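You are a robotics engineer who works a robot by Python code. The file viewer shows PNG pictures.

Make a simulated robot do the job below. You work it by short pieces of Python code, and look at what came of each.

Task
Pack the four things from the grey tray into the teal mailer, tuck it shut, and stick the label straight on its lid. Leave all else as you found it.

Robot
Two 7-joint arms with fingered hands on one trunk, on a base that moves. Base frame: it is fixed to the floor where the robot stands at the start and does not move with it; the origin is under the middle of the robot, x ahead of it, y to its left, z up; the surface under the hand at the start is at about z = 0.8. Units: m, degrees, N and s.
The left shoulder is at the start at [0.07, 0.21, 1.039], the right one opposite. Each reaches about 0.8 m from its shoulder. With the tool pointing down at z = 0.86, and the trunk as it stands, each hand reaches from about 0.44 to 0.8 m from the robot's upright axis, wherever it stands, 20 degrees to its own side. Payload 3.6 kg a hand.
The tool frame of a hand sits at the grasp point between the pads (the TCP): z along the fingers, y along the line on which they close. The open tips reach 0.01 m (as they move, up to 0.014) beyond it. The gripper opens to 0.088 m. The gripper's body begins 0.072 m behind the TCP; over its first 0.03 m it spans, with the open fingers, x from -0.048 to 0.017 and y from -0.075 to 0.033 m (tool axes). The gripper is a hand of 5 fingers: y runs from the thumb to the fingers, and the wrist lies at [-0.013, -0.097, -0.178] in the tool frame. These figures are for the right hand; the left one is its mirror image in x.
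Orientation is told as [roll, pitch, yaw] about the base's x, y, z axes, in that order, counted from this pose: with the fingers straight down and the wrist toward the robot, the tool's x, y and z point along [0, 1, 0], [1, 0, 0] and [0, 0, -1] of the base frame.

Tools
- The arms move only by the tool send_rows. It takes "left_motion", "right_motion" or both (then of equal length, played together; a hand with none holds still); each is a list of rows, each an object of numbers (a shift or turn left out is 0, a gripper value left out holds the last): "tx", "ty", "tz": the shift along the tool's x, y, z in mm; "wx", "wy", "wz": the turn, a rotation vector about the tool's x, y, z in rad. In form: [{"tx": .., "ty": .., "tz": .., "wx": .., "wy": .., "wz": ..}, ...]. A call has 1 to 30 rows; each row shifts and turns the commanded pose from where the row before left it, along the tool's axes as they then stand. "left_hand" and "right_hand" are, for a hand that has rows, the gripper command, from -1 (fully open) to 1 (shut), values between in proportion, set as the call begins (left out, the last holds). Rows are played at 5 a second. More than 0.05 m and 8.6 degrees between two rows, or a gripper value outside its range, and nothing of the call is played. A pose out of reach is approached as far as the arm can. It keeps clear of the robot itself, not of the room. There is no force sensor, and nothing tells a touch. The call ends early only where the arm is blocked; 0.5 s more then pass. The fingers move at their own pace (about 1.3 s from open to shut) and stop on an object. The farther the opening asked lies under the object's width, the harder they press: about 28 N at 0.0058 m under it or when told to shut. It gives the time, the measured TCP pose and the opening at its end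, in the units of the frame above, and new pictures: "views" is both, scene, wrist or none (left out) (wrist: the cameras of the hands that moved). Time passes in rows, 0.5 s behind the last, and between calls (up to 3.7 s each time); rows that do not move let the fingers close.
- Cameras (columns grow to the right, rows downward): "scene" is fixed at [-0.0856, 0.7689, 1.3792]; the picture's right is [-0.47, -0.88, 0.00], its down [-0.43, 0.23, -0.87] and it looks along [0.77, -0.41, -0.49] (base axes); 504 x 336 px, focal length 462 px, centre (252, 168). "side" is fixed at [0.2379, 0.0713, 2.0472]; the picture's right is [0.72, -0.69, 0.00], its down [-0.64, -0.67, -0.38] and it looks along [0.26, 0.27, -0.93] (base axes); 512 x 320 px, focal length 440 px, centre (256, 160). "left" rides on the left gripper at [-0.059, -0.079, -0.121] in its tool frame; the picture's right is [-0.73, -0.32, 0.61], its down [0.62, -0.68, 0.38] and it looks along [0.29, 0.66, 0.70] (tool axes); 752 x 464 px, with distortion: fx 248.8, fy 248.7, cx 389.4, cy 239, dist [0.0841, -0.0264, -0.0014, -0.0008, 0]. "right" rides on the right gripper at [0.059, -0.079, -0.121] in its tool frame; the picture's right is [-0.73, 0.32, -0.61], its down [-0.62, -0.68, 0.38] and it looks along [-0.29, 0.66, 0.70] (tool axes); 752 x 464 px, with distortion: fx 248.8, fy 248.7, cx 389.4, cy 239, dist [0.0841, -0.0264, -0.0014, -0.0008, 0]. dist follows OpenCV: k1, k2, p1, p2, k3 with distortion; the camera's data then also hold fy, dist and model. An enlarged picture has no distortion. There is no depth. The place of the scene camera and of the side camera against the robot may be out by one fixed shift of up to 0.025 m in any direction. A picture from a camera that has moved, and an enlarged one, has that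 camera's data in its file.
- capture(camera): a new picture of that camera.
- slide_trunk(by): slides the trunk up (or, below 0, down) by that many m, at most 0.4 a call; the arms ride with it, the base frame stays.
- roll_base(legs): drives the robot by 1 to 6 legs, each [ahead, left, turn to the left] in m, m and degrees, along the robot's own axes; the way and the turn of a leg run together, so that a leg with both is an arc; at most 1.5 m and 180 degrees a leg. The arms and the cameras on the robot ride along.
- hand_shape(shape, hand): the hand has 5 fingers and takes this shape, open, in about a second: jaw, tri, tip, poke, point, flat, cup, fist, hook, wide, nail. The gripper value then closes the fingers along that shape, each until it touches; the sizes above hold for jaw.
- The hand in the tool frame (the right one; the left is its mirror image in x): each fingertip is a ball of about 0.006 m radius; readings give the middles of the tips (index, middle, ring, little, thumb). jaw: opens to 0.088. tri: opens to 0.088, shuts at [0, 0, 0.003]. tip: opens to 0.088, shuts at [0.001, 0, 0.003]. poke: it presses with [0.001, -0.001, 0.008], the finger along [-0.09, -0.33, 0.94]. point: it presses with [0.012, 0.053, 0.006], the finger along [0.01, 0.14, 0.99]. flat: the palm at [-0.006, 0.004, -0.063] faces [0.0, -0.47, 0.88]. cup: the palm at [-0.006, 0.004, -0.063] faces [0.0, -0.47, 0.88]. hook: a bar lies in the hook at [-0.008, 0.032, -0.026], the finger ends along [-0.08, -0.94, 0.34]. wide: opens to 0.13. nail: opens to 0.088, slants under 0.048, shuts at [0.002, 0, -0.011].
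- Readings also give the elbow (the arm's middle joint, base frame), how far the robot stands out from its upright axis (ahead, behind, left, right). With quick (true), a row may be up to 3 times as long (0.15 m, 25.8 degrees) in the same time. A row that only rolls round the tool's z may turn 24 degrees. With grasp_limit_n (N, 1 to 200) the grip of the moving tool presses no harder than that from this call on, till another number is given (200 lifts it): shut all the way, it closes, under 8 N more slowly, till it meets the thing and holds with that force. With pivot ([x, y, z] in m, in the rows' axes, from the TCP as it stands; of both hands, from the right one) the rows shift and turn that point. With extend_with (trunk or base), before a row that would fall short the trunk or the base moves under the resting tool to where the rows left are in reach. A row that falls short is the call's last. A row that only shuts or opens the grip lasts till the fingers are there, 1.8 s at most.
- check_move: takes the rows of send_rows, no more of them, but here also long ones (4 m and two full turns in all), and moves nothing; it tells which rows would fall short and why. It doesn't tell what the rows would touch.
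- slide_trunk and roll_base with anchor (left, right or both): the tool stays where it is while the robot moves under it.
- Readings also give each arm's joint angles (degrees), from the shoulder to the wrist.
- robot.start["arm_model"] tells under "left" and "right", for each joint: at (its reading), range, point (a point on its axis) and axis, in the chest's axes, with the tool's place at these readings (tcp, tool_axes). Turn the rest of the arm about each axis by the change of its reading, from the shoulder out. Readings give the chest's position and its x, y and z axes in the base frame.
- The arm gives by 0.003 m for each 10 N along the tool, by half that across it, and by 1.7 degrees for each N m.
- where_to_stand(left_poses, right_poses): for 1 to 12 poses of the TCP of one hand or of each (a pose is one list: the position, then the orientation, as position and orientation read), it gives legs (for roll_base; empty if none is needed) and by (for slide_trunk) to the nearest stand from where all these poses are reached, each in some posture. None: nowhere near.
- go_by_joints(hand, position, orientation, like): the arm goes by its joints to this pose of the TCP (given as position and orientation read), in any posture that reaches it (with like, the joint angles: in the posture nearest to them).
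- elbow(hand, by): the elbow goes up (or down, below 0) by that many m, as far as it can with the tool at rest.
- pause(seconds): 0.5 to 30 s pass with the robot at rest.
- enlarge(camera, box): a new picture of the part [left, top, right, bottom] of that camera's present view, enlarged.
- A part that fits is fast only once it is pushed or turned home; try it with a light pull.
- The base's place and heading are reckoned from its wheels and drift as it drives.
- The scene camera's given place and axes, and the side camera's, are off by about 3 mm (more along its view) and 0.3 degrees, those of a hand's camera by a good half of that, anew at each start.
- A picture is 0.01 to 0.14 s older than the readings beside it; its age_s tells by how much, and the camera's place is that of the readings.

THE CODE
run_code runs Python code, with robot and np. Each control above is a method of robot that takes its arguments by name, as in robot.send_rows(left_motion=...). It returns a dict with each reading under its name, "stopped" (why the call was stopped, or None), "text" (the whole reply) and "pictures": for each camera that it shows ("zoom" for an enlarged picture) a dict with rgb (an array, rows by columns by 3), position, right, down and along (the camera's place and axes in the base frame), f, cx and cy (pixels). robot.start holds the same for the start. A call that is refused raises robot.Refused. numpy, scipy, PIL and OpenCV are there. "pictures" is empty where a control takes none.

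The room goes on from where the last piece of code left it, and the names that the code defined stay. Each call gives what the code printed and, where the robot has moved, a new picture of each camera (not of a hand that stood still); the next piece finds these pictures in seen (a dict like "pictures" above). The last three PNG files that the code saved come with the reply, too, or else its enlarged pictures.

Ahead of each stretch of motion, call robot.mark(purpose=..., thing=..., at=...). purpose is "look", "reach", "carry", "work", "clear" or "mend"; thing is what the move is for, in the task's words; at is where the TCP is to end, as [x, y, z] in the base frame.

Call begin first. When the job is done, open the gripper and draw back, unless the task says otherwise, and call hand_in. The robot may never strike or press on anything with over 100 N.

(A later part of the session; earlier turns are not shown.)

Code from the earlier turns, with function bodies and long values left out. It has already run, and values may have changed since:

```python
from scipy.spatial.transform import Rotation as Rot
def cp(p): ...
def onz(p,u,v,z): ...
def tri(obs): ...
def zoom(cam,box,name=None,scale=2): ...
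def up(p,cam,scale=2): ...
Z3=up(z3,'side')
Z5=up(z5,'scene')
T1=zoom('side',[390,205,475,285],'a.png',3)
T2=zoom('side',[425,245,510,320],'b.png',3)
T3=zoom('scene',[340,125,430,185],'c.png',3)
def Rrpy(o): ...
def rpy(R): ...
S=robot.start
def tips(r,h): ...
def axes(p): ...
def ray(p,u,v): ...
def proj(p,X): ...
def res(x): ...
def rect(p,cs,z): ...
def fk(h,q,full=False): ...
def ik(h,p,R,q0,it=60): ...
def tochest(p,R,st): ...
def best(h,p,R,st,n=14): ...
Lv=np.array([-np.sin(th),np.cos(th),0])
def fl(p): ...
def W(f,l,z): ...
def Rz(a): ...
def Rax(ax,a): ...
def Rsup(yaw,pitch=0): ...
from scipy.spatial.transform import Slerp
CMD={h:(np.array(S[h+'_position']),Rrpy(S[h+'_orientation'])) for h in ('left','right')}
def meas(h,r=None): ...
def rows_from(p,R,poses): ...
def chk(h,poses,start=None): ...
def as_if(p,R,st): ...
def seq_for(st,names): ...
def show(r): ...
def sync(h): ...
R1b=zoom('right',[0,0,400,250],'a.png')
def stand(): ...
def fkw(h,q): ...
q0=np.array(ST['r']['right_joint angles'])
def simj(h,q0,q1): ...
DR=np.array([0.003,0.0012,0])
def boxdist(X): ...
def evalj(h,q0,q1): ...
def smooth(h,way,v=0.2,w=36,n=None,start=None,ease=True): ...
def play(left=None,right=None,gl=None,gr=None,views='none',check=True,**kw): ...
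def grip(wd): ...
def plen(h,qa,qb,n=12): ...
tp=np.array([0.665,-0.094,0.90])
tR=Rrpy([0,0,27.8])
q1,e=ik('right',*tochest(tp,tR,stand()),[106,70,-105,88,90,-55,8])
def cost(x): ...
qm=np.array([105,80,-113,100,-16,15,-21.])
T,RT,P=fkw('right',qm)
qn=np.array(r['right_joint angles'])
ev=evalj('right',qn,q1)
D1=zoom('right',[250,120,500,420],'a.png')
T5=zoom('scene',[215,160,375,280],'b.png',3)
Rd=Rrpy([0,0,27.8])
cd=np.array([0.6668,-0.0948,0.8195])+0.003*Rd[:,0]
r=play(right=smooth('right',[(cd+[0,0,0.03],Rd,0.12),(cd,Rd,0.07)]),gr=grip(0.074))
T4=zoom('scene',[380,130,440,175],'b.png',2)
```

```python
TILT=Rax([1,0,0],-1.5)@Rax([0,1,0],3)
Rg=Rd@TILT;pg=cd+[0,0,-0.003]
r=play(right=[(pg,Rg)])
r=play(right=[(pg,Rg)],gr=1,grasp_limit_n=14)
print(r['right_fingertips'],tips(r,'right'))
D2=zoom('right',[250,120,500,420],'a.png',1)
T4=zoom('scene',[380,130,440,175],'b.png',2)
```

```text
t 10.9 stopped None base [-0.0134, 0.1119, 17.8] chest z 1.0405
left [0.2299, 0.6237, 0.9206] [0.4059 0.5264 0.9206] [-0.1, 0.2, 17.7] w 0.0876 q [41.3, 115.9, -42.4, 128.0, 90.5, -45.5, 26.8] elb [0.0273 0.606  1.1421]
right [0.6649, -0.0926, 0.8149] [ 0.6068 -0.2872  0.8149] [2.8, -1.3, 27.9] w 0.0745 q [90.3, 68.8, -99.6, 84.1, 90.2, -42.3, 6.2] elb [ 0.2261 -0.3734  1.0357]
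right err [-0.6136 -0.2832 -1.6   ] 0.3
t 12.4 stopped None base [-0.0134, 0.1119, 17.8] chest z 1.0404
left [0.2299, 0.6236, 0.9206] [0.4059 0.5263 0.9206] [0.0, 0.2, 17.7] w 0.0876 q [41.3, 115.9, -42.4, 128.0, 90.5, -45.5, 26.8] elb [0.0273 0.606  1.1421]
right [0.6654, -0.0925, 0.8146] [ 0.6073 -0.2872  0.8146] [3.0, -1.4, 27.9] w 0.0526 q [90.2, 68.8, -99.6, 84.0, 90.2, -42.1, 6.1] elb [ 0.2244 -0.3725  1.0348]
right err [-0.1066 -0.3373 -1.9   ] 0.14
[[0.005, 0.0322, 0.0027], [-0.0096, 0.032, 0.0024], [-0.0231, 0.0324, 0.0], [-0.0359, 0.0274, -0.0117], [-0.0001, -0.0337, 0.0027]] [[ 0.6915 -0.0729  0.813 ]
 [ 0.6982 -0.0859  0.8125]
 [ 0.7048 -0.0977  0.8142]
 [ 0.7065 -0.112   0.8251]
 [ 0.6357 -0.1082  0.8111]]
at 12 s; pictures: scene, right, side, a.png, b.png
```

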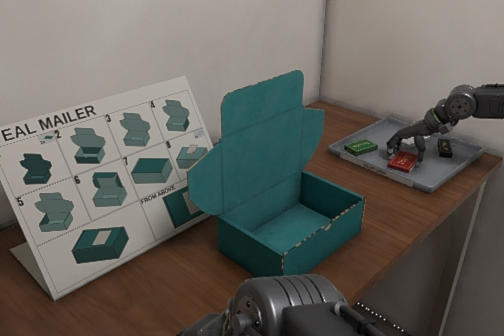

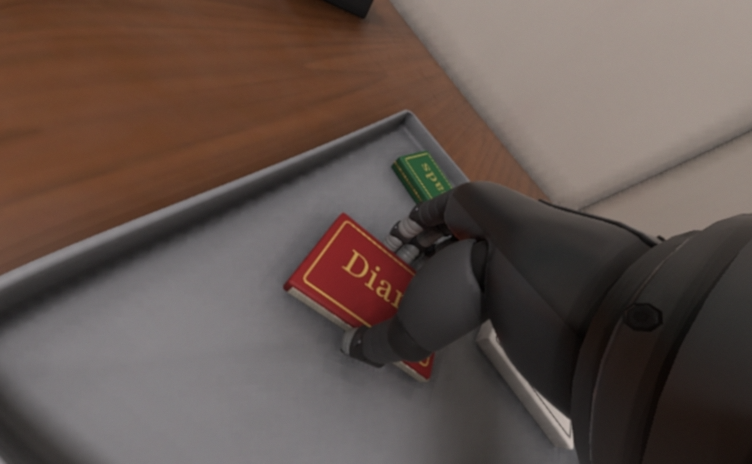

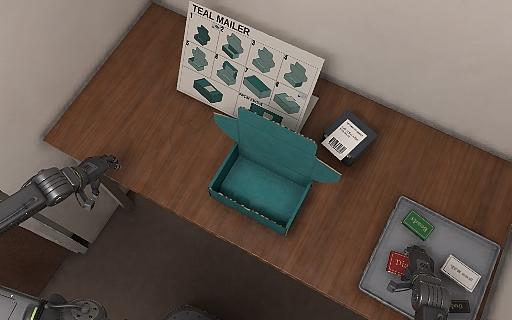

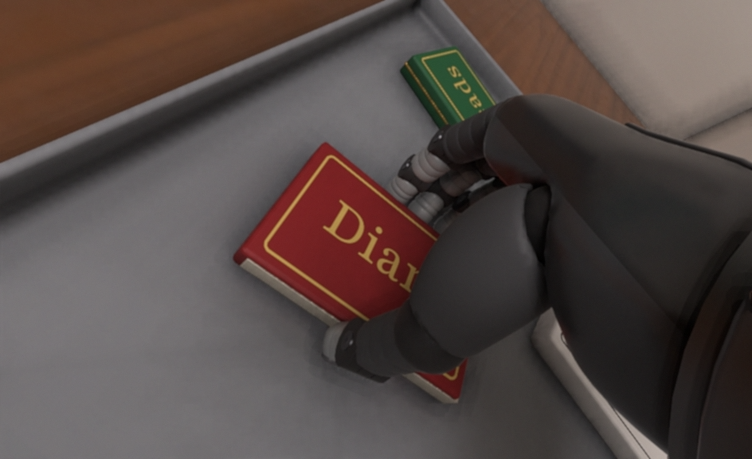

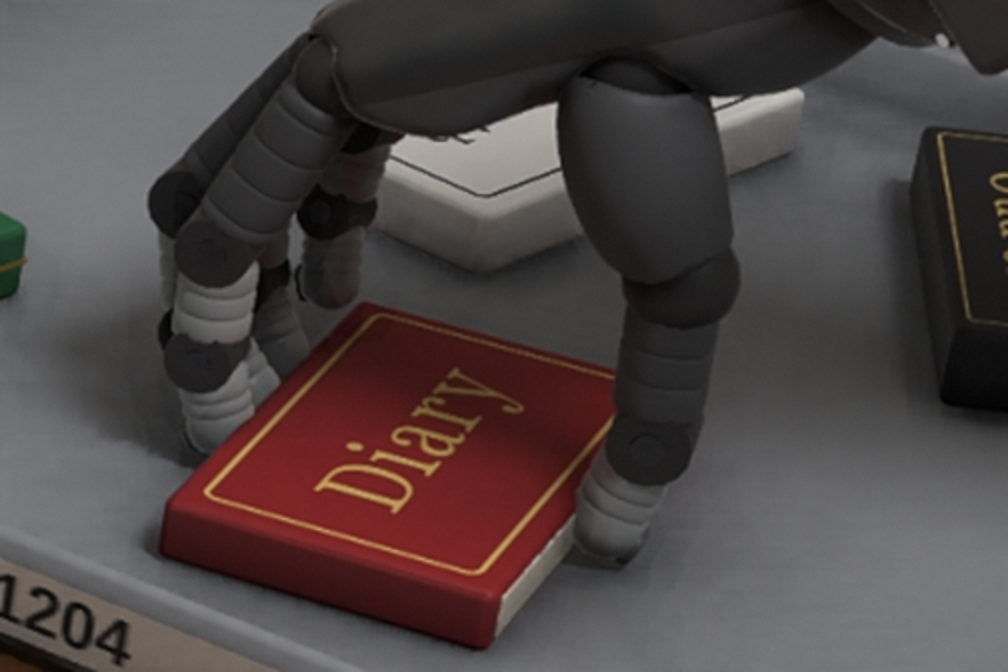

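```python
Rp=Rrpy([0,0,17.4])@TILT
PF,PL=0.617,0.1655
def carry(zrel,R,l=PL,f=PF,ztop=0.925):
    p,R0_=CMD['right'];a=fl(p)
    mid=Slerp([0,1],Rot.from_matrix([R0_,R]))([0.7]).as_matrix()[0]
    return smooth('right',[(p+[0,0,0.035],R0_,0.12),(W(0.5*(a[0]+0.6),0.6*a[1]-0.02,ztop-0.015),mid,0.22),(W(0.598,-0.03,ztop+0.005),R,0.23),(W(0.606,l-0.05,ztop),R,0.22),(W(f,l,ztop-0.035),R,0.16),(W(f,l,zrel+0.012),R,0.12),(W(f,l,zrel),R,0.05)])
path=carry(0.8185,Rp)
for p,R in path: print(fl(p))
robot.mark(purpose='carry',thing='diary into the teal mailer',at=[float(x) for x in path[-1][0]])
r=play(right=path)
print(tips(r,'right'))
D2=zoom('right',[200,60,560,440],'a.png',1)
T4=zoom('scene',[230,140,380,270],'b.png',2)
```

```text
[ 0.6074 -0.2869  0.8252]
[ 0.6074 -0.2869  0.8467]
[ 0.6069 -0.274   0.8706]
[ 0.6053 -0.2335  0.8951]
[ 0.6036 -0.1898  0.9105]
[ 0.6017 -0.1493  0.9186]
[ 0.5995 -0.106   0.925 ]
[ 0.5981 -0.0622  0.929 ]
[ 0.5982 -0.0197  0.93  ]
[0.599  0.0245 0.9294]
[0.6008 0.068  0.928 ]
[0.6044 0.1057 0.9258]
[0.6105 0.1372 0.9182]
[0.6163 0.1625 0.8981]
[0.617  0.1655 0.8767]
[0.617  0.1655 0.8513]
[0.617  0.1655 0.8313]
[0.617  0.1655 0.821 ]
[0.617  0.1655 0.8185]
t 17.1 stopped None base [-0.0134, 0.1119, 17.8] chest z 1.0415
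left [0.2289, 0.6239, 0.9197] [0.405  0.5269 0.9197] [-0.1, 0.2, 17.7] w 0.0876 q [41.4, 115.8, -42.5, 128.0, 90.4, -45.5, 26.8] elb [0.0241 0.6057 1.139 ]
right [0.5393, 0.3412, 0.8189] [0.6167 0.1643 0.8189] [2.9, -1.5, 17.6] w 0.0513 q [95.5, 8.6, -106.3, 81.3, 58.3, -64.5, 85.9] elb [ 0.3921 -0.1175  1.0631]
right err [-0.3455 -1.1859  0.4   ] 0.22
[[0.5672 0.356  0.8175]
 [0.5717 0.342  0.8166]
 [0.5755 0.3284 0.8189]
 [0.5762 0.3147 0.8295]
 [0.5072 0.3311 0.8153]]
at 17 s; pictures: scene, right, side, a.png, b.png
```

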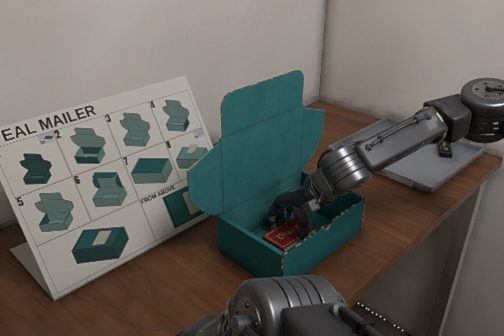

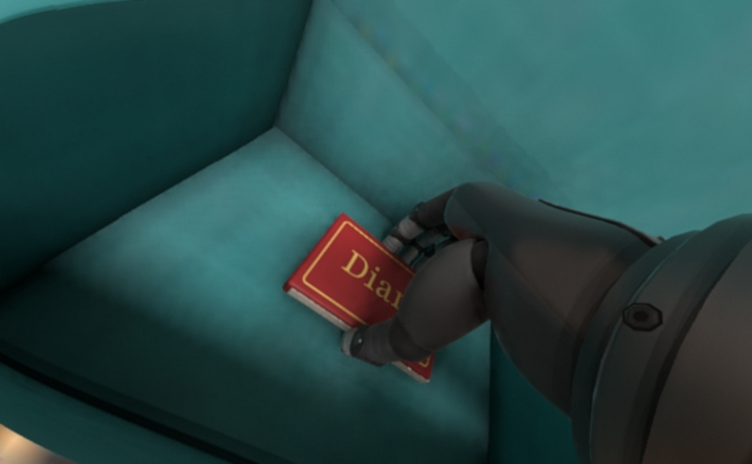

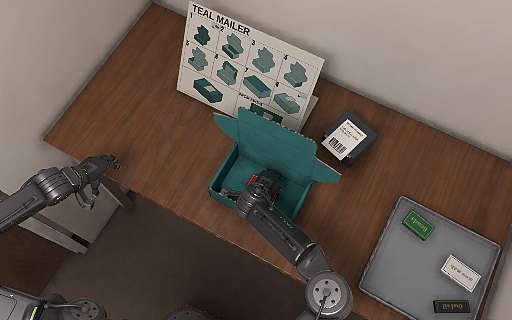

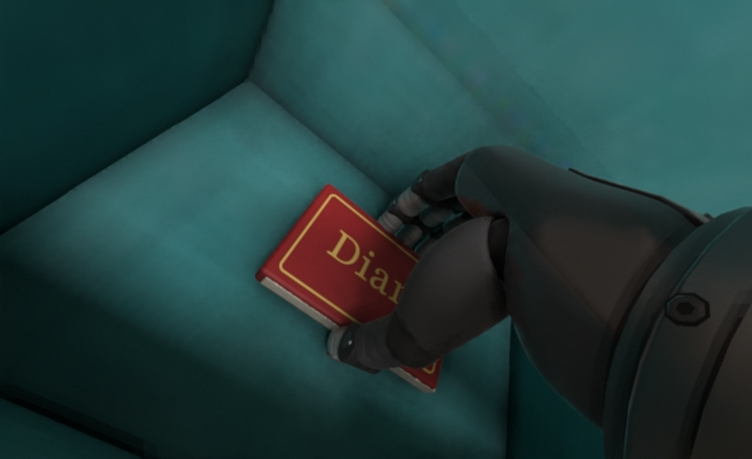

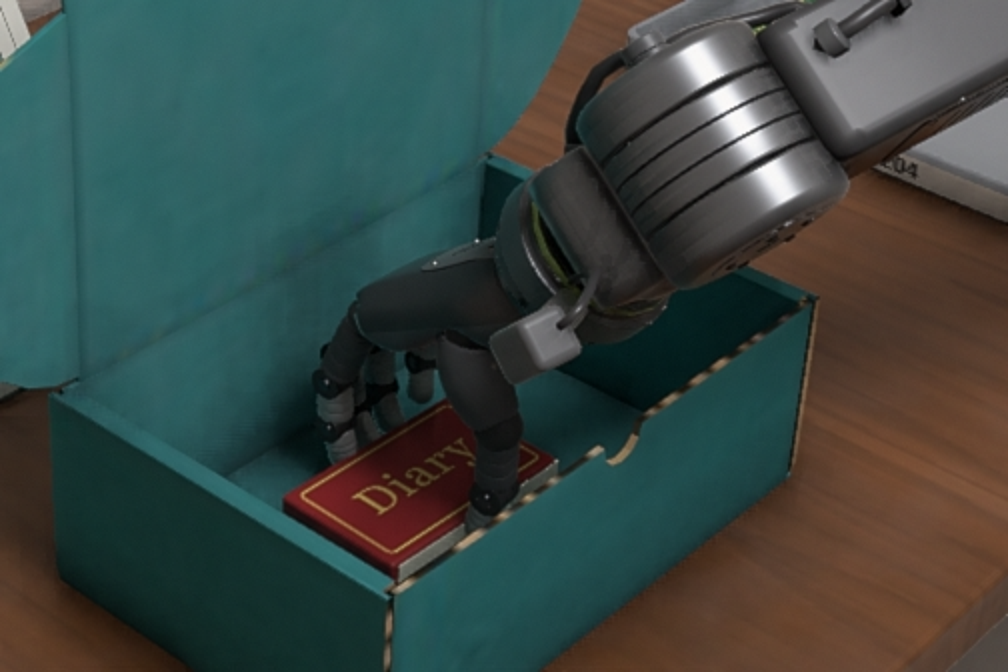

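```python
def release(dz,wd):
    p,R=CMD['right'];p=p+[0,0,-dz]
    if dz>0: play(right=[(p,R)],check=False)
    robot.mark(purpose='clear',thing=THING,at=[float(x) for x in p+[0,0,0.1]])
    return play(right=[(p,R)],gr=grip(wd),check=False)
def fetch(pg,Rg,ztop=0.922):
    p,R0_=CMD['right'];a=fl(p);b=fl(pg)
    mid=Slerp([0,1],Rot.from_matrix([R0_,Rg]))([0.6]).as_matrix()[0]
    return smooth('right',[(W(a[0],a[1],max(a[2]+0.02,0.88)),R0_,0.16),(W(0.604,a[1]-0.055,ztop),R0_,0.22),(W(0.598,-0.02,ztop+0.003),R0_,0.23),(W(0.5*(0.6+b[0]),0.62*b[1],ztop-0.015),mid,0.23),(pg+[0,0,0.04],Rg,0.21),(pg+[0,0,0.01],Rg,0.11),(pg,Rg,0.05)])
THING='diary'
r=release(0.0025,0.069);print(tips(r,'right'))
Rd=Rrpy([0,0,7.0]);Rg=Rd@TILT;pg=np.array([0.759,-0.2099,0.8175])+0.003*Rd[:,0]
robot.mark(purpose='reach',thing='power bank in the grey tray',at=[float(x) for x in pg])
r=play(right=fetch(pg,Rg));print(tips(r,'right'))
D2=zoom('right',[250,120,500,420],'a.png',1)
T4=zoom('scene',[380,115,440,160],'b.png',2)
```

```text
t 17.7 stopped None base [-0.0134, 0.1119, 17.8] chest z 1.0415
left [0.2289, 0.6239, 0.9197] [0.405  0.5269 0.9197] [-0.1, 0.2, 17.7] w 0.0876 q [41.4, 115.8, -42.5, 128.0, 90.4, -45.5, 26.8] elb [0.0241 0.6057 1.139 ]
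right [0.5392, 0.3414, 0.8173] [0.6166 0.1645 0.8173] [2.9, -1.5, 17.6] w 0.0513 q [95.2, 8.6, -106.4, 81.2, 58.2, -64.4, 86.0] elb [ 0.393  -0.1149  1.0608]
right err [-0.3811 -0.9651  1.3   ] 0.22
t 18.9 stopped None base [-0.0134, 0.1119, 17.8] chest z 1.0415
left [0.2288, 0.6239, 0.9197] [0.4049 0.5269 0.9197] [-0.1, 0.2, 17.7] w 0.0876 q [41.4, 115.8, -42.5, 128.0, 90.4, -45.5, 26.8] elb [0.0241 0.6057 1.139 ]
right [0.5392, 0.3414, 0.8175] [0.6166 0.1645 0.8175] [2.9, -1.5, 17.6] w 0.0694 q [95.3, 8.6, -106.4, 81.2, 58.2, -64.4, 86.0] elb [ 0.393  -0.1149  1.0608]
right err [-0.3811 -0.9651  1.5   ] 0.22
[[0.5761 0.3582 0.8161]
 [0.5795 0.3458 0.8149]
 [0.5854 0.332  0.8173]
 [0.589  0.3188 0.8292]
 [0.4995 0.3282 0.8136]]
t 24.2 stopped None base [-0.0134, 0.1119, 17.8] chest z 1.0412
left [0.2301, 0.6243, 0.9215] [0.4063 0.5269 0.9215] [0.0, 0.2, 17.7] w 0.0876 q [41.4, 115.9, -42.4, 128.0, 90.5, -45.6, 26.8] elb [0.0241 0.6057 1.139 ]
right [0.7574, -0.2065, 0.8167] [ 0.661  -0.4235  0.8167] [3.1, -1.5, 7.0] w 0.0695 q [88.4, 57.4, -99.4, 46.2, 101.4, -43.1, -2.4] elb [ 0.2793 -0.3444  1.029 ]
right err [-1.0516  0.7722 -0.8   ] 0.1
[[ 0.7968 -0.1968  0.8153]
 [ 0.7979 -0.2096  0.8141]
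 [ 0.8011 -0.2243  0.8164]
 [ 0.8033 -0.2371  0.8285]
 [ 0.716  -0.2121  0.8128]]
at 24 s; pictures: scene, right, side, a.png, b.png
```

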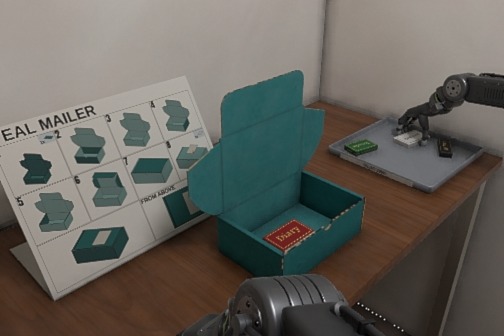

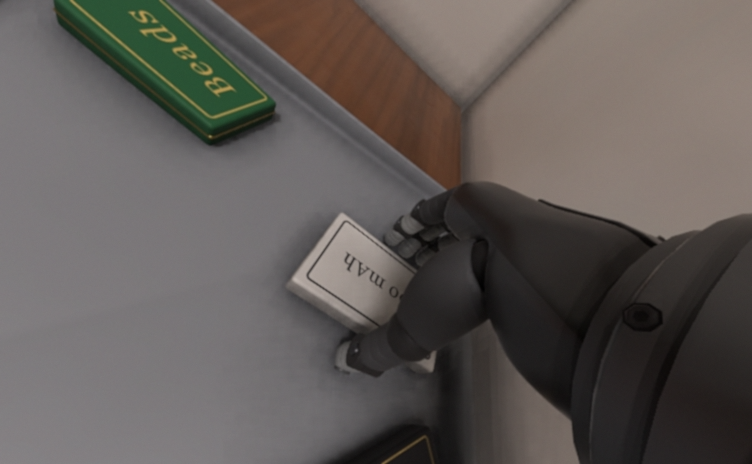

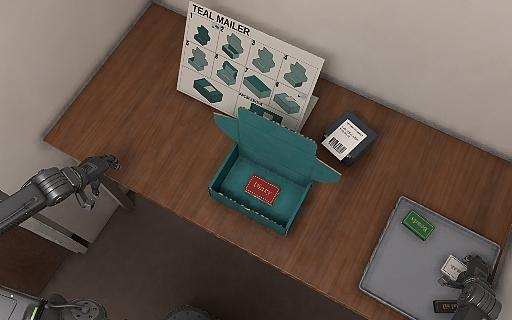

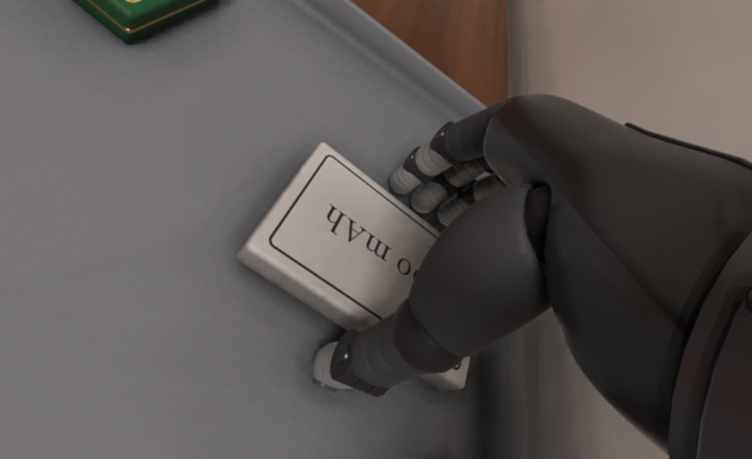

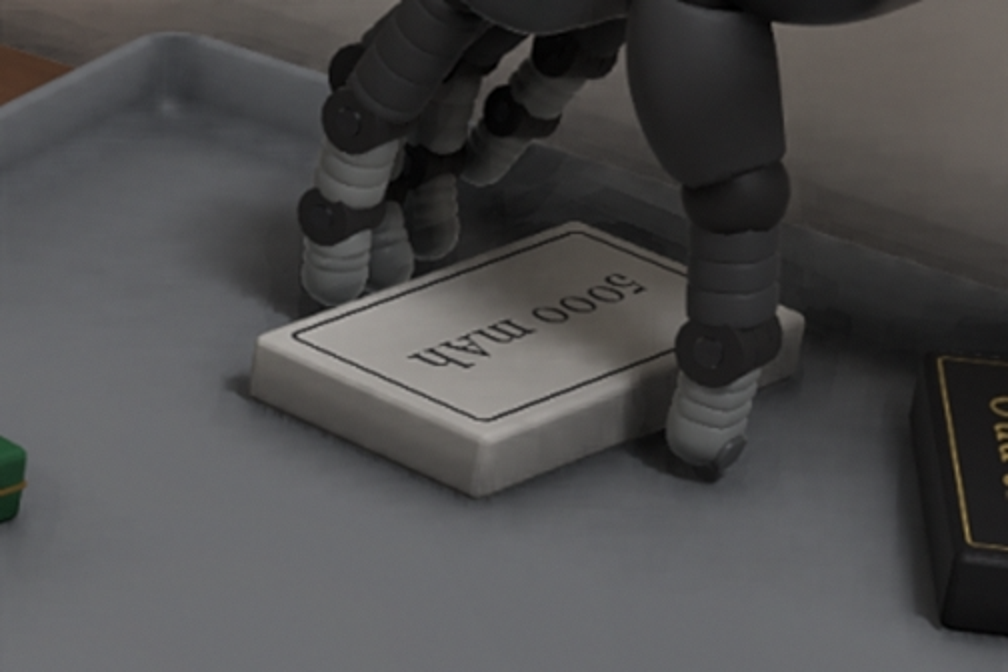

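```python
p,R=CMD['right'];p=p+[0.001,0,-0.001]
r=play(right=[(p,R),(p,R),(p,R)],gr=1,grasp_limit_n=14,check=False)
if r['right_width']>0.056: r=play(right=[(p,R)],gr=1,check=False)
print(tips(r,'right'));zg=r['right_position'][2]
assert 0.044<r['right_width']<0.056
THING='power bank'
path=carry(zg+0.001+0.012+0.001,Rp)
robot.mark(purpose='carry',thing='power bank into the teal mailer',at=[float(x) for x in path[-1][0]])
r=play(right=path)
print(tips(r,'right'))
D2=zoom('right',[200,60,560,440],'a.png',1)
T4=zoom('scene',[230,140,380,270],'b.png',2)
```

```text
t 25.5 stopped None base [-0.0134, 0.1119, 17.8] chest z 1.0412
left [0.23, 0.6243, 0.9215] [0.4062 0.527  0.9215] [0.0, 0.2, 17.7] w 0.0876 q [41.4, 115.9, -42.4, 128.0, 90.5, -45.6, 26.8] elb [0.0241 0.6057 1.139 ]
right [0.7577, -0.2061, 0.8155] [ 0.6614 -0.4233  0.8155] [3.0, -1.5, 7.0] w 0.0504 q [88.2, 57.1, -99.3, 45.7, 101.6, -43.1, -2.7] elb [ 0.2809 -0.341   1.0292]
right err [-1.6     1.3632 -1.    ] 0.0
[[ 0.7867 -0.1969  0.8131]
 [ 0.7893 -0.2115  0.812 ]
 [ 0.79   -0.2258  0.8148]
 [ 0.7871 -0.2393  0.8234]
 [ 0.7252 -0.2085  0.8116]]
t 31.3 stopped None base [-0.0134, 0.1119, 17.8] chest z 1.0387
left [0.2292, 0.6247, 0.9187] [0.4055 0.5276 0.9187] [-0.1, 0.2, 17.7] w 0.0876 q [41.5, 115.9, -42.1, 127.9, 90.8, -45.9, 26.6] elb [0.0265 0.6052 1.1391]
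right [0.5383, 0.3431, 0.8292] [0.6163 0.1664 0.8292] [2.9, -1.4, 17.4] w 0.049 q [97.5, 8.3, -106.7, 81.5, 60.5, -64.9, 85.8] elb [ 0.393  -0.114   1.0687]
right err [-0.7315  0.9262 -0.3   ] 0.14
[[0.5651 0.3573 0.8267]
 [0.5708 0.3437 0.8262]
 [0.5736 0.3296 0.8285]
 [0.5741 0.3158 0.8387]
 [0.5075 0.3338 0.8251]]
at 31 s; pictures: scene, right, side, a.png, b.png
```

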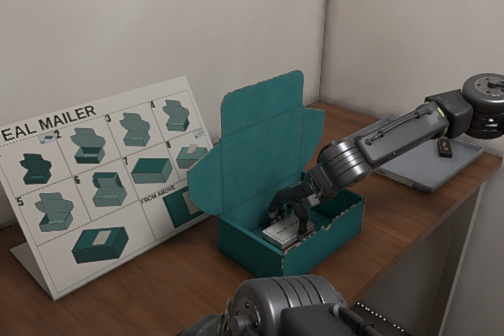

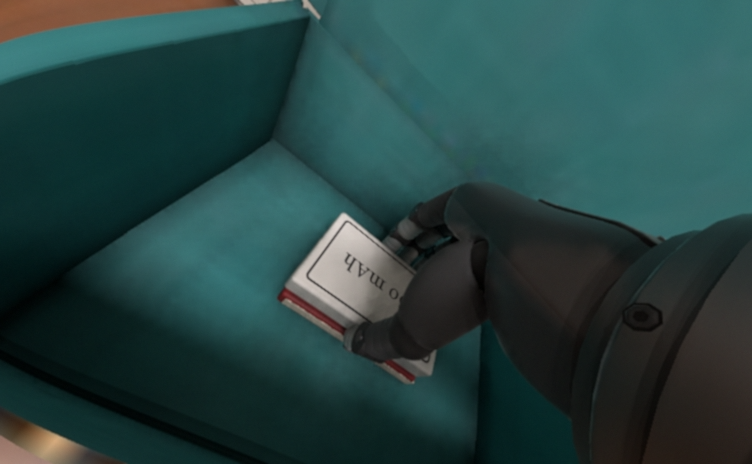

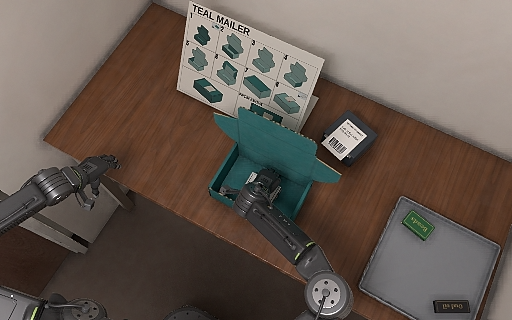

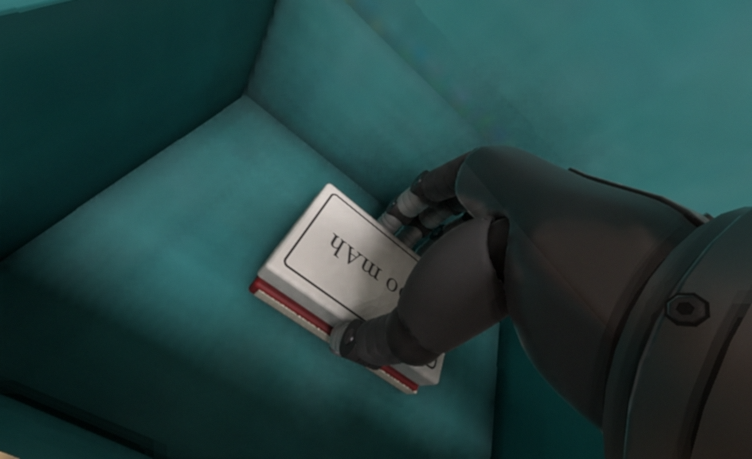

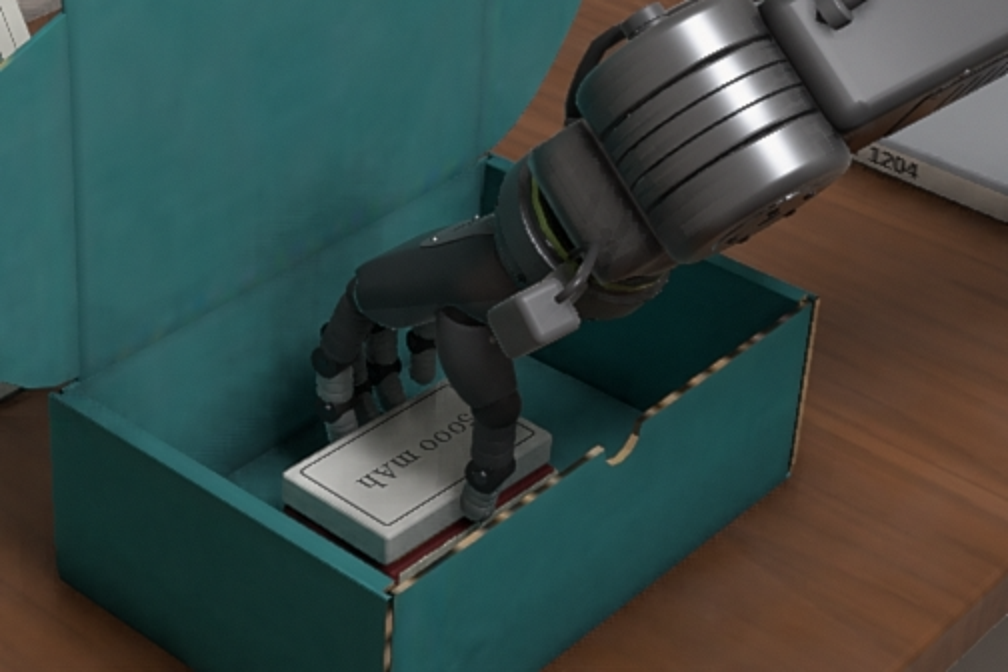

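```python
r=release(0.0,0.063)
Rd=Rrpy([0,0,3.8]);Rg=Rd@TILT;pg=np.array([0.7832,-0.0461,0.8172])+0.003*Rd[:,0]
robot.mark(purpose='reach',thing='beads box in the grey tray',at=[float(x) for x in pg])
r=play(right=fetch(pg,Rg));print(tips(r,'right'))
D2=zoom('right',[250,120,500,420],'a.png',1)
T4=zoom('scene',[330,120,390,165],'b.png',2)
```

```text
t 32.4 stopped None base [-0.0134, 0.1119, 17.8] chest z 1.0387
left [0.2291, 0.6247, 0.9187] [0.4054 0.5276 0.9187] [-0.1, 0.2, 17.7] w 0.0876 q [41.5, 115.9, -42.2, 127.9, 90.8, -45.9, 26.6] elb [0.0265 0.6052 1.1391]
right [0.5386, 0.3431, 0.8296] [0.6166 0.1663 0.8296] [2.9, -1.4, 17.4] w 0.0647 q [97.5, 8.3, -106.6, 81.4, 60.5, -64.9, 85.7] elb [ 0.393  -0.114   1.0687]
right err [-0.4453  0.8365  0.1   ] 0.14
t 36.6 stopped None base [-0.0134, 0.1119, 17.8] chest z 1.0372
left [0.2285, 0.6246, 0.9201] [0.4048 0.5277 0.9201] [-0.1, 0.2, 17.7] w 0.0876 q [41.5, 115.9, -42.0, 127.9, 91.1, -46.0, 26.5] elb [0.0262 0.6061 1.138 ]
right [0.7816, -0.0439, 0.8157] [ 0.7327 -0.2756  0.8157] [3.0, -1.4, 3.8] w 0.0648 q [90.6, 41.1, -103.4, 48.4, 84.4, -44.1, 28.4] elb [ 0.3364 -0.2805  1.0321]
right err [-1.5743 -0.3381 -1.5   ] 0.1
[[ 0.8181 -0.0358  0.8137]
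 [ 0.8206 -0.0497  0.8127]
 [ 0.8202 -0.0641  0.8155]
 [ 0.823  -0.0775  0.826 ]
 [ 0.7428 -0.0456  0.8118]]
at 37 s; pictures: scene, right, side, a.png, b.png
```

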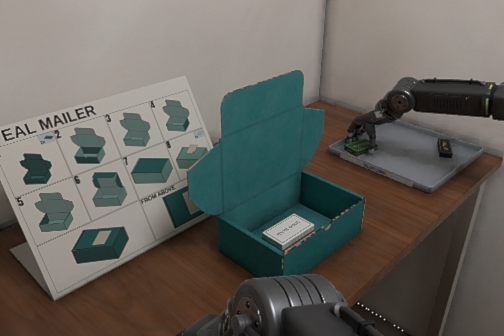

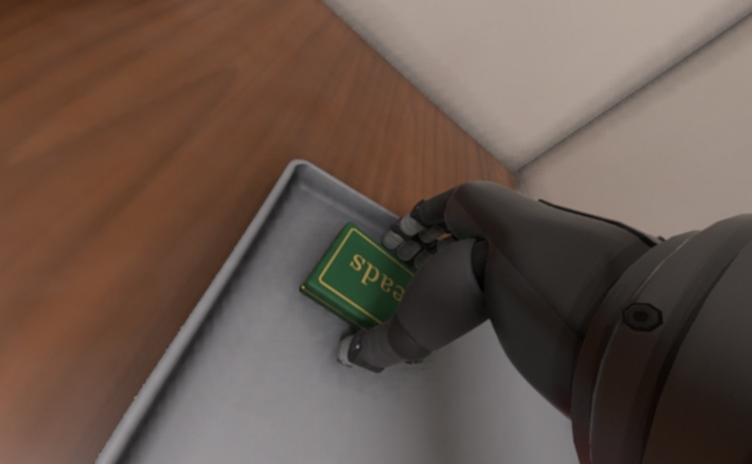

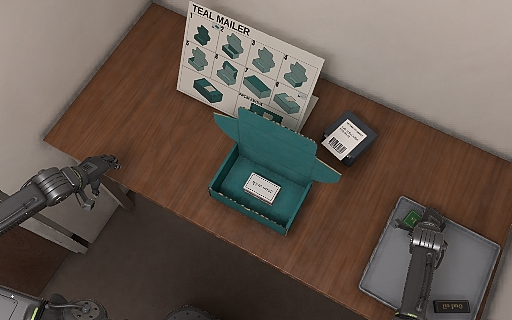

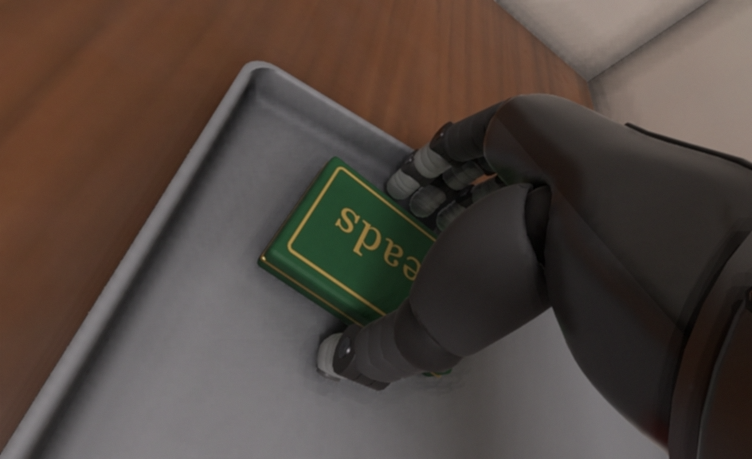

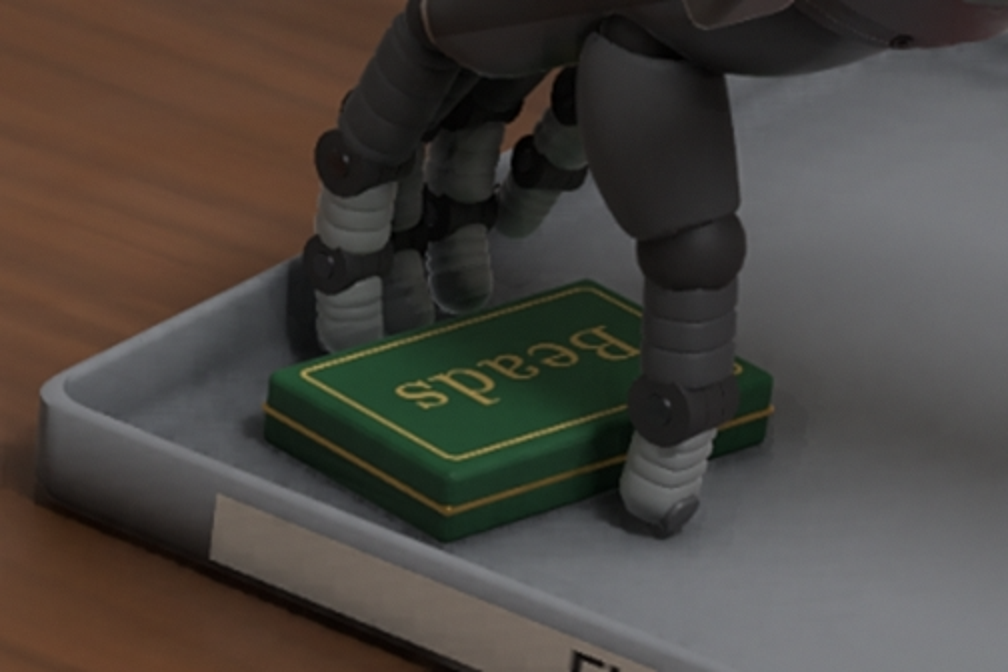

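```python
p,R=CMD['right'];p=p+[0.001,0,0]
r=play(right=[(p,R),(p,R),(p,R)],gr=1,grasp_limit_n=14,check=False)
if r['right_width']>0.051: r=play(right=[(p,R)],gr=1,check=False)
print(tips(r,'right'));zg=r['right_position'][2]
assert 0.040<r['right_width']<0.051
THING='beads box'
path=carry(zg+0.001+0.012+0.0143+0.001,Rp)
robot.mark(purpose='carry',thing='beads box into the teal mailer',at=[float(x) for x in path[-1][0]])
r=play(right=path)
print(tips(r,'right'))
T4=zoom('scene',[230,140,380,270],'b.png',2)
# oil grasp planning
wall=-0.52
for yaw,lean in ((45.9,0),(45.9,15),(42,15),(40,12),(45.9,20)):
    R=Rrpy([0,0,yaw])@Rax([0,1,0],-lean);p=np.array([0.671,-0.2453,0.817])
    q,e=ik('right',*tochest(p,R,stand()),[85,78,-95,75,105,-40,-40]);T,RT,P=fkw('right',q)
    print(yaw,lean,np.round(q),round(e,4),'wrist',fl(P[5]),'j7',fl(P[6]),'elb',fl(P[3]))
Wz=zoom('side',[452,230,512,320],'a.png',2)
```

```text
t 37.8 stopped None base [-0.0134, 0.1119, 17.8] chest z 1.0372
left [0.2285, 0.6246, 0.9201] [0.4048 0.5277 0.9201] [-0.1, 0.2, 17.7] w 0.0876 q [41.5, 115.9, -42.0, 127.9, 91.1, -46.0, 26.5] elb [0.0262 0.6061 1.138 ]
right [0.7848, -0.0444, 0.8154] [ 0.7356 -0.2771  0.8154] [3.0, -1.4, 3.8] w 0.0465 q [90.3, 40.6, -103.1, 47.3, 84.8, -44.0, 27.6] elb [ 0.341  -0.2773  1.0303]
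right err [ 0.3755 -1.4731 -1.8   ] 0.1
[[ 0.811  -0.038   0.8132]
 [ 0.8112 -0.0508  0.8115]
 [ 0.8118 -0.0655  0.8153]
 [ 0.8098 -0.0789  0.8239]
 [ 0.7522 -0.0463  0.8121]]
t 42.3 stopped None base [-0.0134, 0.1119, 17.8] chest z 1.0429
left [0.2282, 0.6236, 0.9208] [0.4042 0.5268 0.9208] [-0.1, 0.2, 17.7] w 0.0876 q [41.1, 115.9, -42.6, 128.1, 90.2, -45.2, 26.9] elb [0.0273 0.6063 1.1438]
right [0.5403, 0.3416, 0.8449] [0.6177 0.1644 0.8449] [2.8, -1.4, 17.4] w 0.0413 q [98.9, 8.7, -106.5, 81.8, 61.9, -65.3, 85.1] elb [ 0.3931 -0.1165  1.0795]
right err [ 0.7284 -1.1032  1.2   ] 0.22
[[0.5635 0.3544 0.8432]
 [0.5675 0.3415 0.841 ]
 [0.5715 0.3275 0.8449]
 [0.5713 0.3128 0.8535]
 [0.5112 0.3319 0.8425]]
45.9 0 [ 85.  70. -93.  53. 123. -59. -56.] 0.0001 wrist [ 0.4877 -0.492   0.9949] j7 [ 0.5168 -0.4761  0.951 ] elb [ 0.2201 -0.3787  1.0286]
45.9 15 [ 86.  78. -94.  72. 106. -44. -46.] 0.0 wrist [ 0.4656 -0.4512  0.9921] j7 [ 0.5001 -0.4454  0.9497] elb [ 0.1816 -0.394   1.0328]
42 15 [ 87.  78. -95.  74. 101. -43. -38.] 0.0 wrist [ 0.4647 -0.4443  0.9921] j7 [ 0.4996 -0.4408  0.9497] elb [ 0.1794 -0.3947  1.0338]
40 12 [ 87.  78. -95.  72. 103. -45. -37.] 0.0 wrist [ 0.468  -0.4492  0.9937] j7 [ 0.5021 -0.4449  0.9507] elb [ 0.1836 -0.3934  1.0337]
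45.9 20 [ 86.  80. -96.  77.  98. -40. -41.] 0.0 wrist [ 0.4584 -0.4379  0.9885] j7 [ 0.4947 -0.4353  0.9472] elb [ 0.1722 -0.3968  1.0336]
at 42 s; pictures: scene, right, side, b.png, a.png
```

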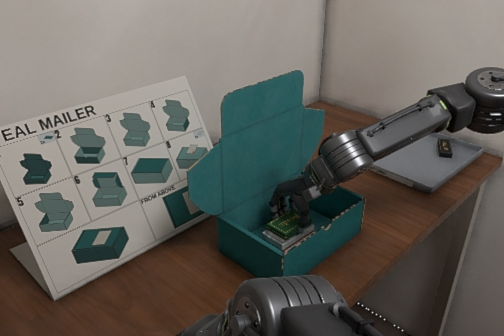

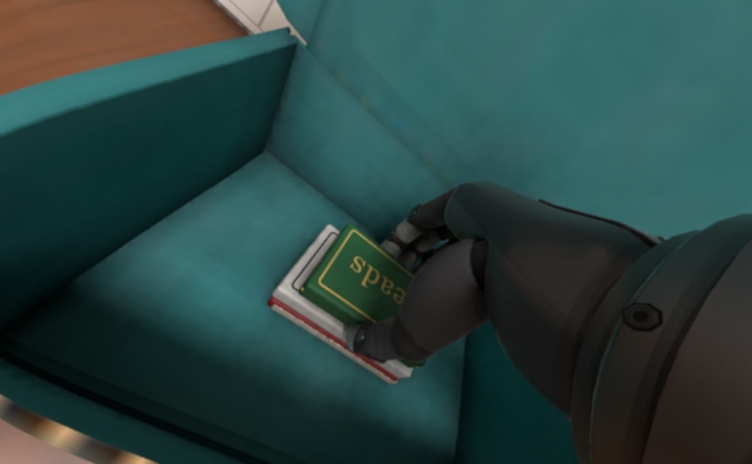

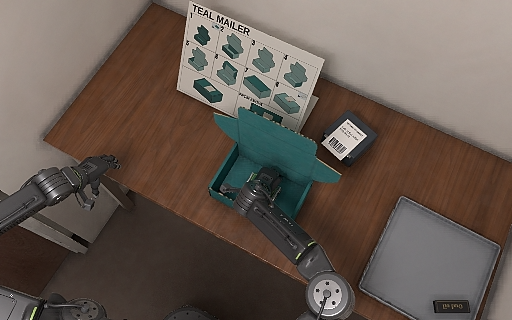

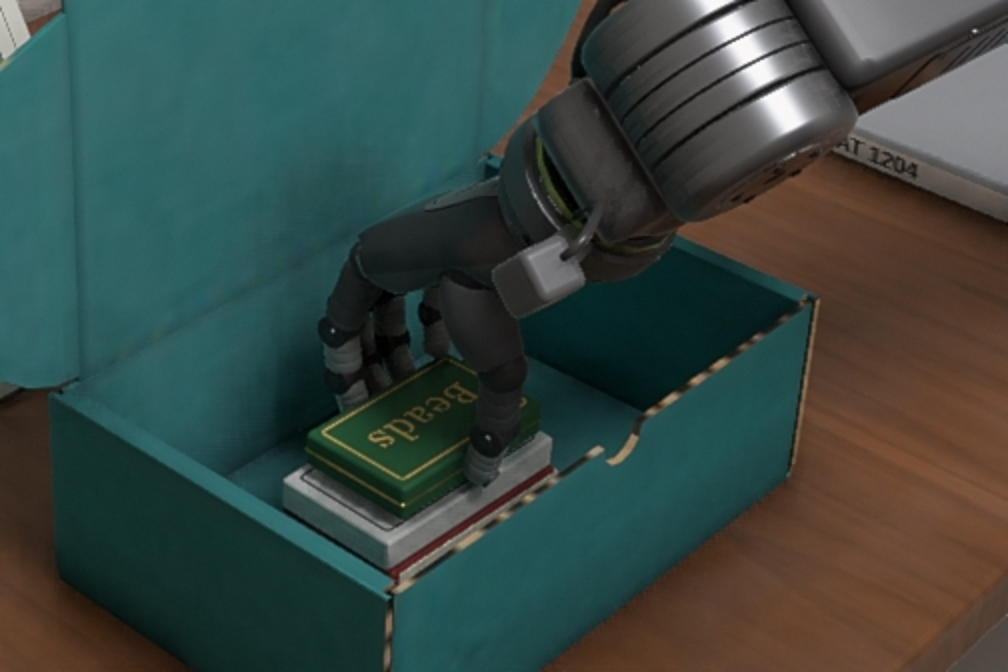

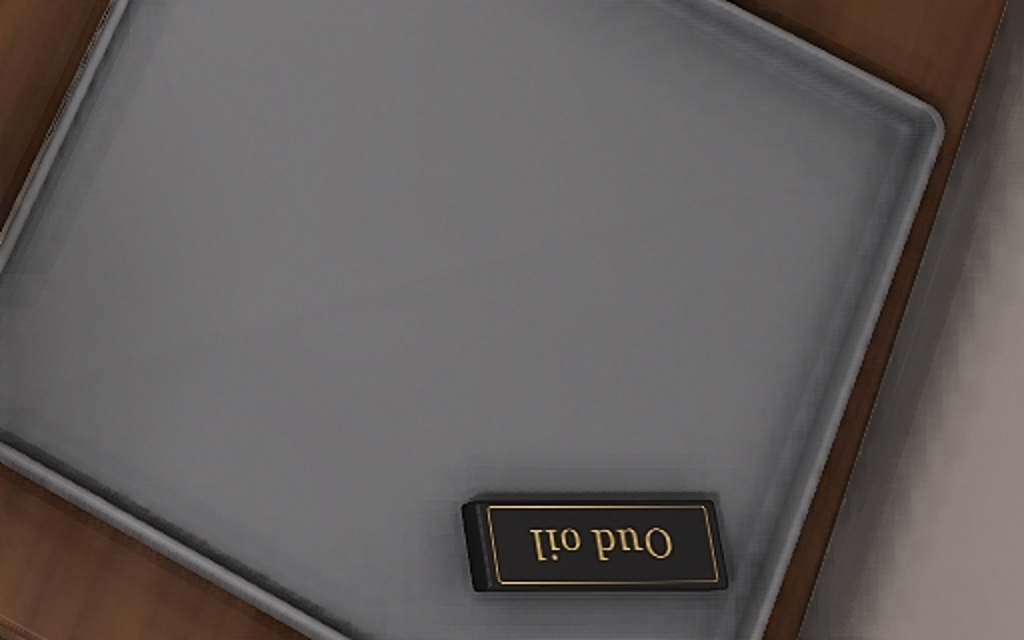

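```python
def vline(obs):
    A=[];b=[]
    for o in obs:
        oo,d=ray(*o);n=np.array([-d[1],d[0]]);n/=np.linalg.norm(n);A.append(n);b.append(n@oo[:2])
    x=np.linalg.lstsq(np.array(A),np.array(b),rcond=None)[0];return fl([x[0],x[1],0]),np.array(A)@x-b
sr=up(S['pictures']['right'],'right',1);sr['position']=sr['position']+DR
def camat(h,p,R):
    c=dict(up(S['pictures'][h],h,1));p0,R0_=meas(h,S)
    M=R@R0_.T
    c['position']=np.array(p)+M@(c['position']-p0)
    for k in ('right','down','along'): c[k]=M@c[k]
    return c
cpb=camat('right',[0.7574,-0.2065,0.8167],Rrpy([3.1,-1.5,7.0]));cbe=camat('right',[0.7816,-0.0439,0.8157],Rrpy([3.0,-1.4,3.8]))
print(vline([(Z5,631,60),(sr,600,98),(cpb,520,55),(cbe,630,95)]))
print(fl(onz(Wz,1005,0,0.802)),fl(onz(Wz,802,638,0.802)))
```

```text
(array([ 1.0611, -0.5268,  0.    ]), array([-0.0034,  0.0091, -0.0021, -0.0039]))
[ 0.8484 -0.5156  0.802 ] [ 0.5753 -0.5173  0.802 ]
at 42 s; pictures: none, as the robot has not moved
```

```python
r=release(0.0015,0.056)
LEAN=Rax([0,1,0],-12)
Rg=Rrpy([0,0,37])@LEAN
co=np.array([0.6713,-0.2452,0.8165]);pg=co+0.005*Rrpy([0,0,45.9])[:,0]
p,R0_=CMD['right'];a=fl(p);b=fl(pg)
mid=Slerp([0,1],Rot.from_matrix([R0_,Rg]))([0.25,0.75]).as_matrix()
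path=smooth('right',[(W(a[0],a[1],0.885),R0_,0.14),(W(0.604,a[1]-0.055,0.922),R0_,0.22),(W(0.595,-0.02,0.925),mid[0],0.23),(W(0.58,-0.26,0.905),mid[1],0.23),(pg+[0,0,0.04]+0.012*Lv,Rg,0.2)])
robot.mark(purpose='reach',thing='oil box in the grey tray',at=[float(x) for x in pg])
r=play(right=path);print(tips(r,'right'),r['stands out'])
D2=zoom('right',[250,120,500,420],'a.png',1)
T4=zoom('scene',[384,50,504,190],'b.png',2)
```

```text
t 42.9 stopped None base [-0.0134, 0.1119, 17.8] chest z 1.0429
left [0.2283, 0.6236, 0.9208] [0.4043 0.5268 0.9208] [-0.1, 0.2, 17.7] w 0.0876 q [41.1, 115.9, -42.6, 128.1, 90.2, -45.2, 26.9] elb [0.0273 0.6063 1.1438]
right [0.5399, 0.3414, 0.8414] [0.6173 0.1643 0.8414] [2.8, -1.4, 17.4] w 0.0413 q [98.6, 8.6, -106.5, 81.7, 61.7, -65.1, 85.2] elb [ 0.3934 -0.1152  1.0776]
right err [ 0.2869 -1.1745 -0.8   ] 0.22
t 44.3 stopped None base [-0.0134, 0.1119, 17.8] chest z 1.0429
left [0.2282, 0.6236, 0.9208] [0.4042 0.5268 0.9208] [-0.1, 0.2, 17.7] w 0.0876 q [41.1, 115.9, -42.6, 128.1, 90.2, -45.2, 26.9] elb [0.0273 0.6063 1.1438]
right [0.5398, 0.3414, 0.8417] [0.6172 0.1644 0.8417] [2.8, -1.4, 17.4] w 0.0571 q [98.7, 8.6, -106.5, 81.7, 61.7, -65.1, 85.2] elb [ 0.3947 -0.114   1.0782]
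right err [ 0.1915 -1.1446 -0.5   ] 0.22
t 49.0 stopped None base [-0.0134, 0.1119, 17.8] chest z 1.0427
left [0.2302, 0.6227, 0.9205] [0.4059 0.5254 0.9205] [0.0, 0.2, 17.7] w 0.0876 q [41.1, 115.9, -42.5, 128.0, 90.3, -45.3, 26.9] elb [0.0273 0.6063 1.1438]
right [0.6652, -0.2312, 0.855] [ 0.5656 -0.4195  0.855 ] [-11.9, 0.3, 36.8] w 0.0571 q [102.9, 78.8, -107.5, 78.3, 97.5, -47.4, -25.9] elb [ 0.1753 -0.3951  1.0525]
right err [ 0.7515 -1.2106 -1.5   ] 0.37
[[ 0.69   -0.207   0.8512]
 [ 0.6974 -0.2177  0.8526]
 [ 0.7055 -0.2291  0.859 ]
 [ 0.7117 -0.237   0.8719]
 [ 0.6377 -0.2518  0.853 ]] [0.605, 0.267, 0.565, 0.588]
at 49 s; pictures: scene, right, side, a.png, b.png
```

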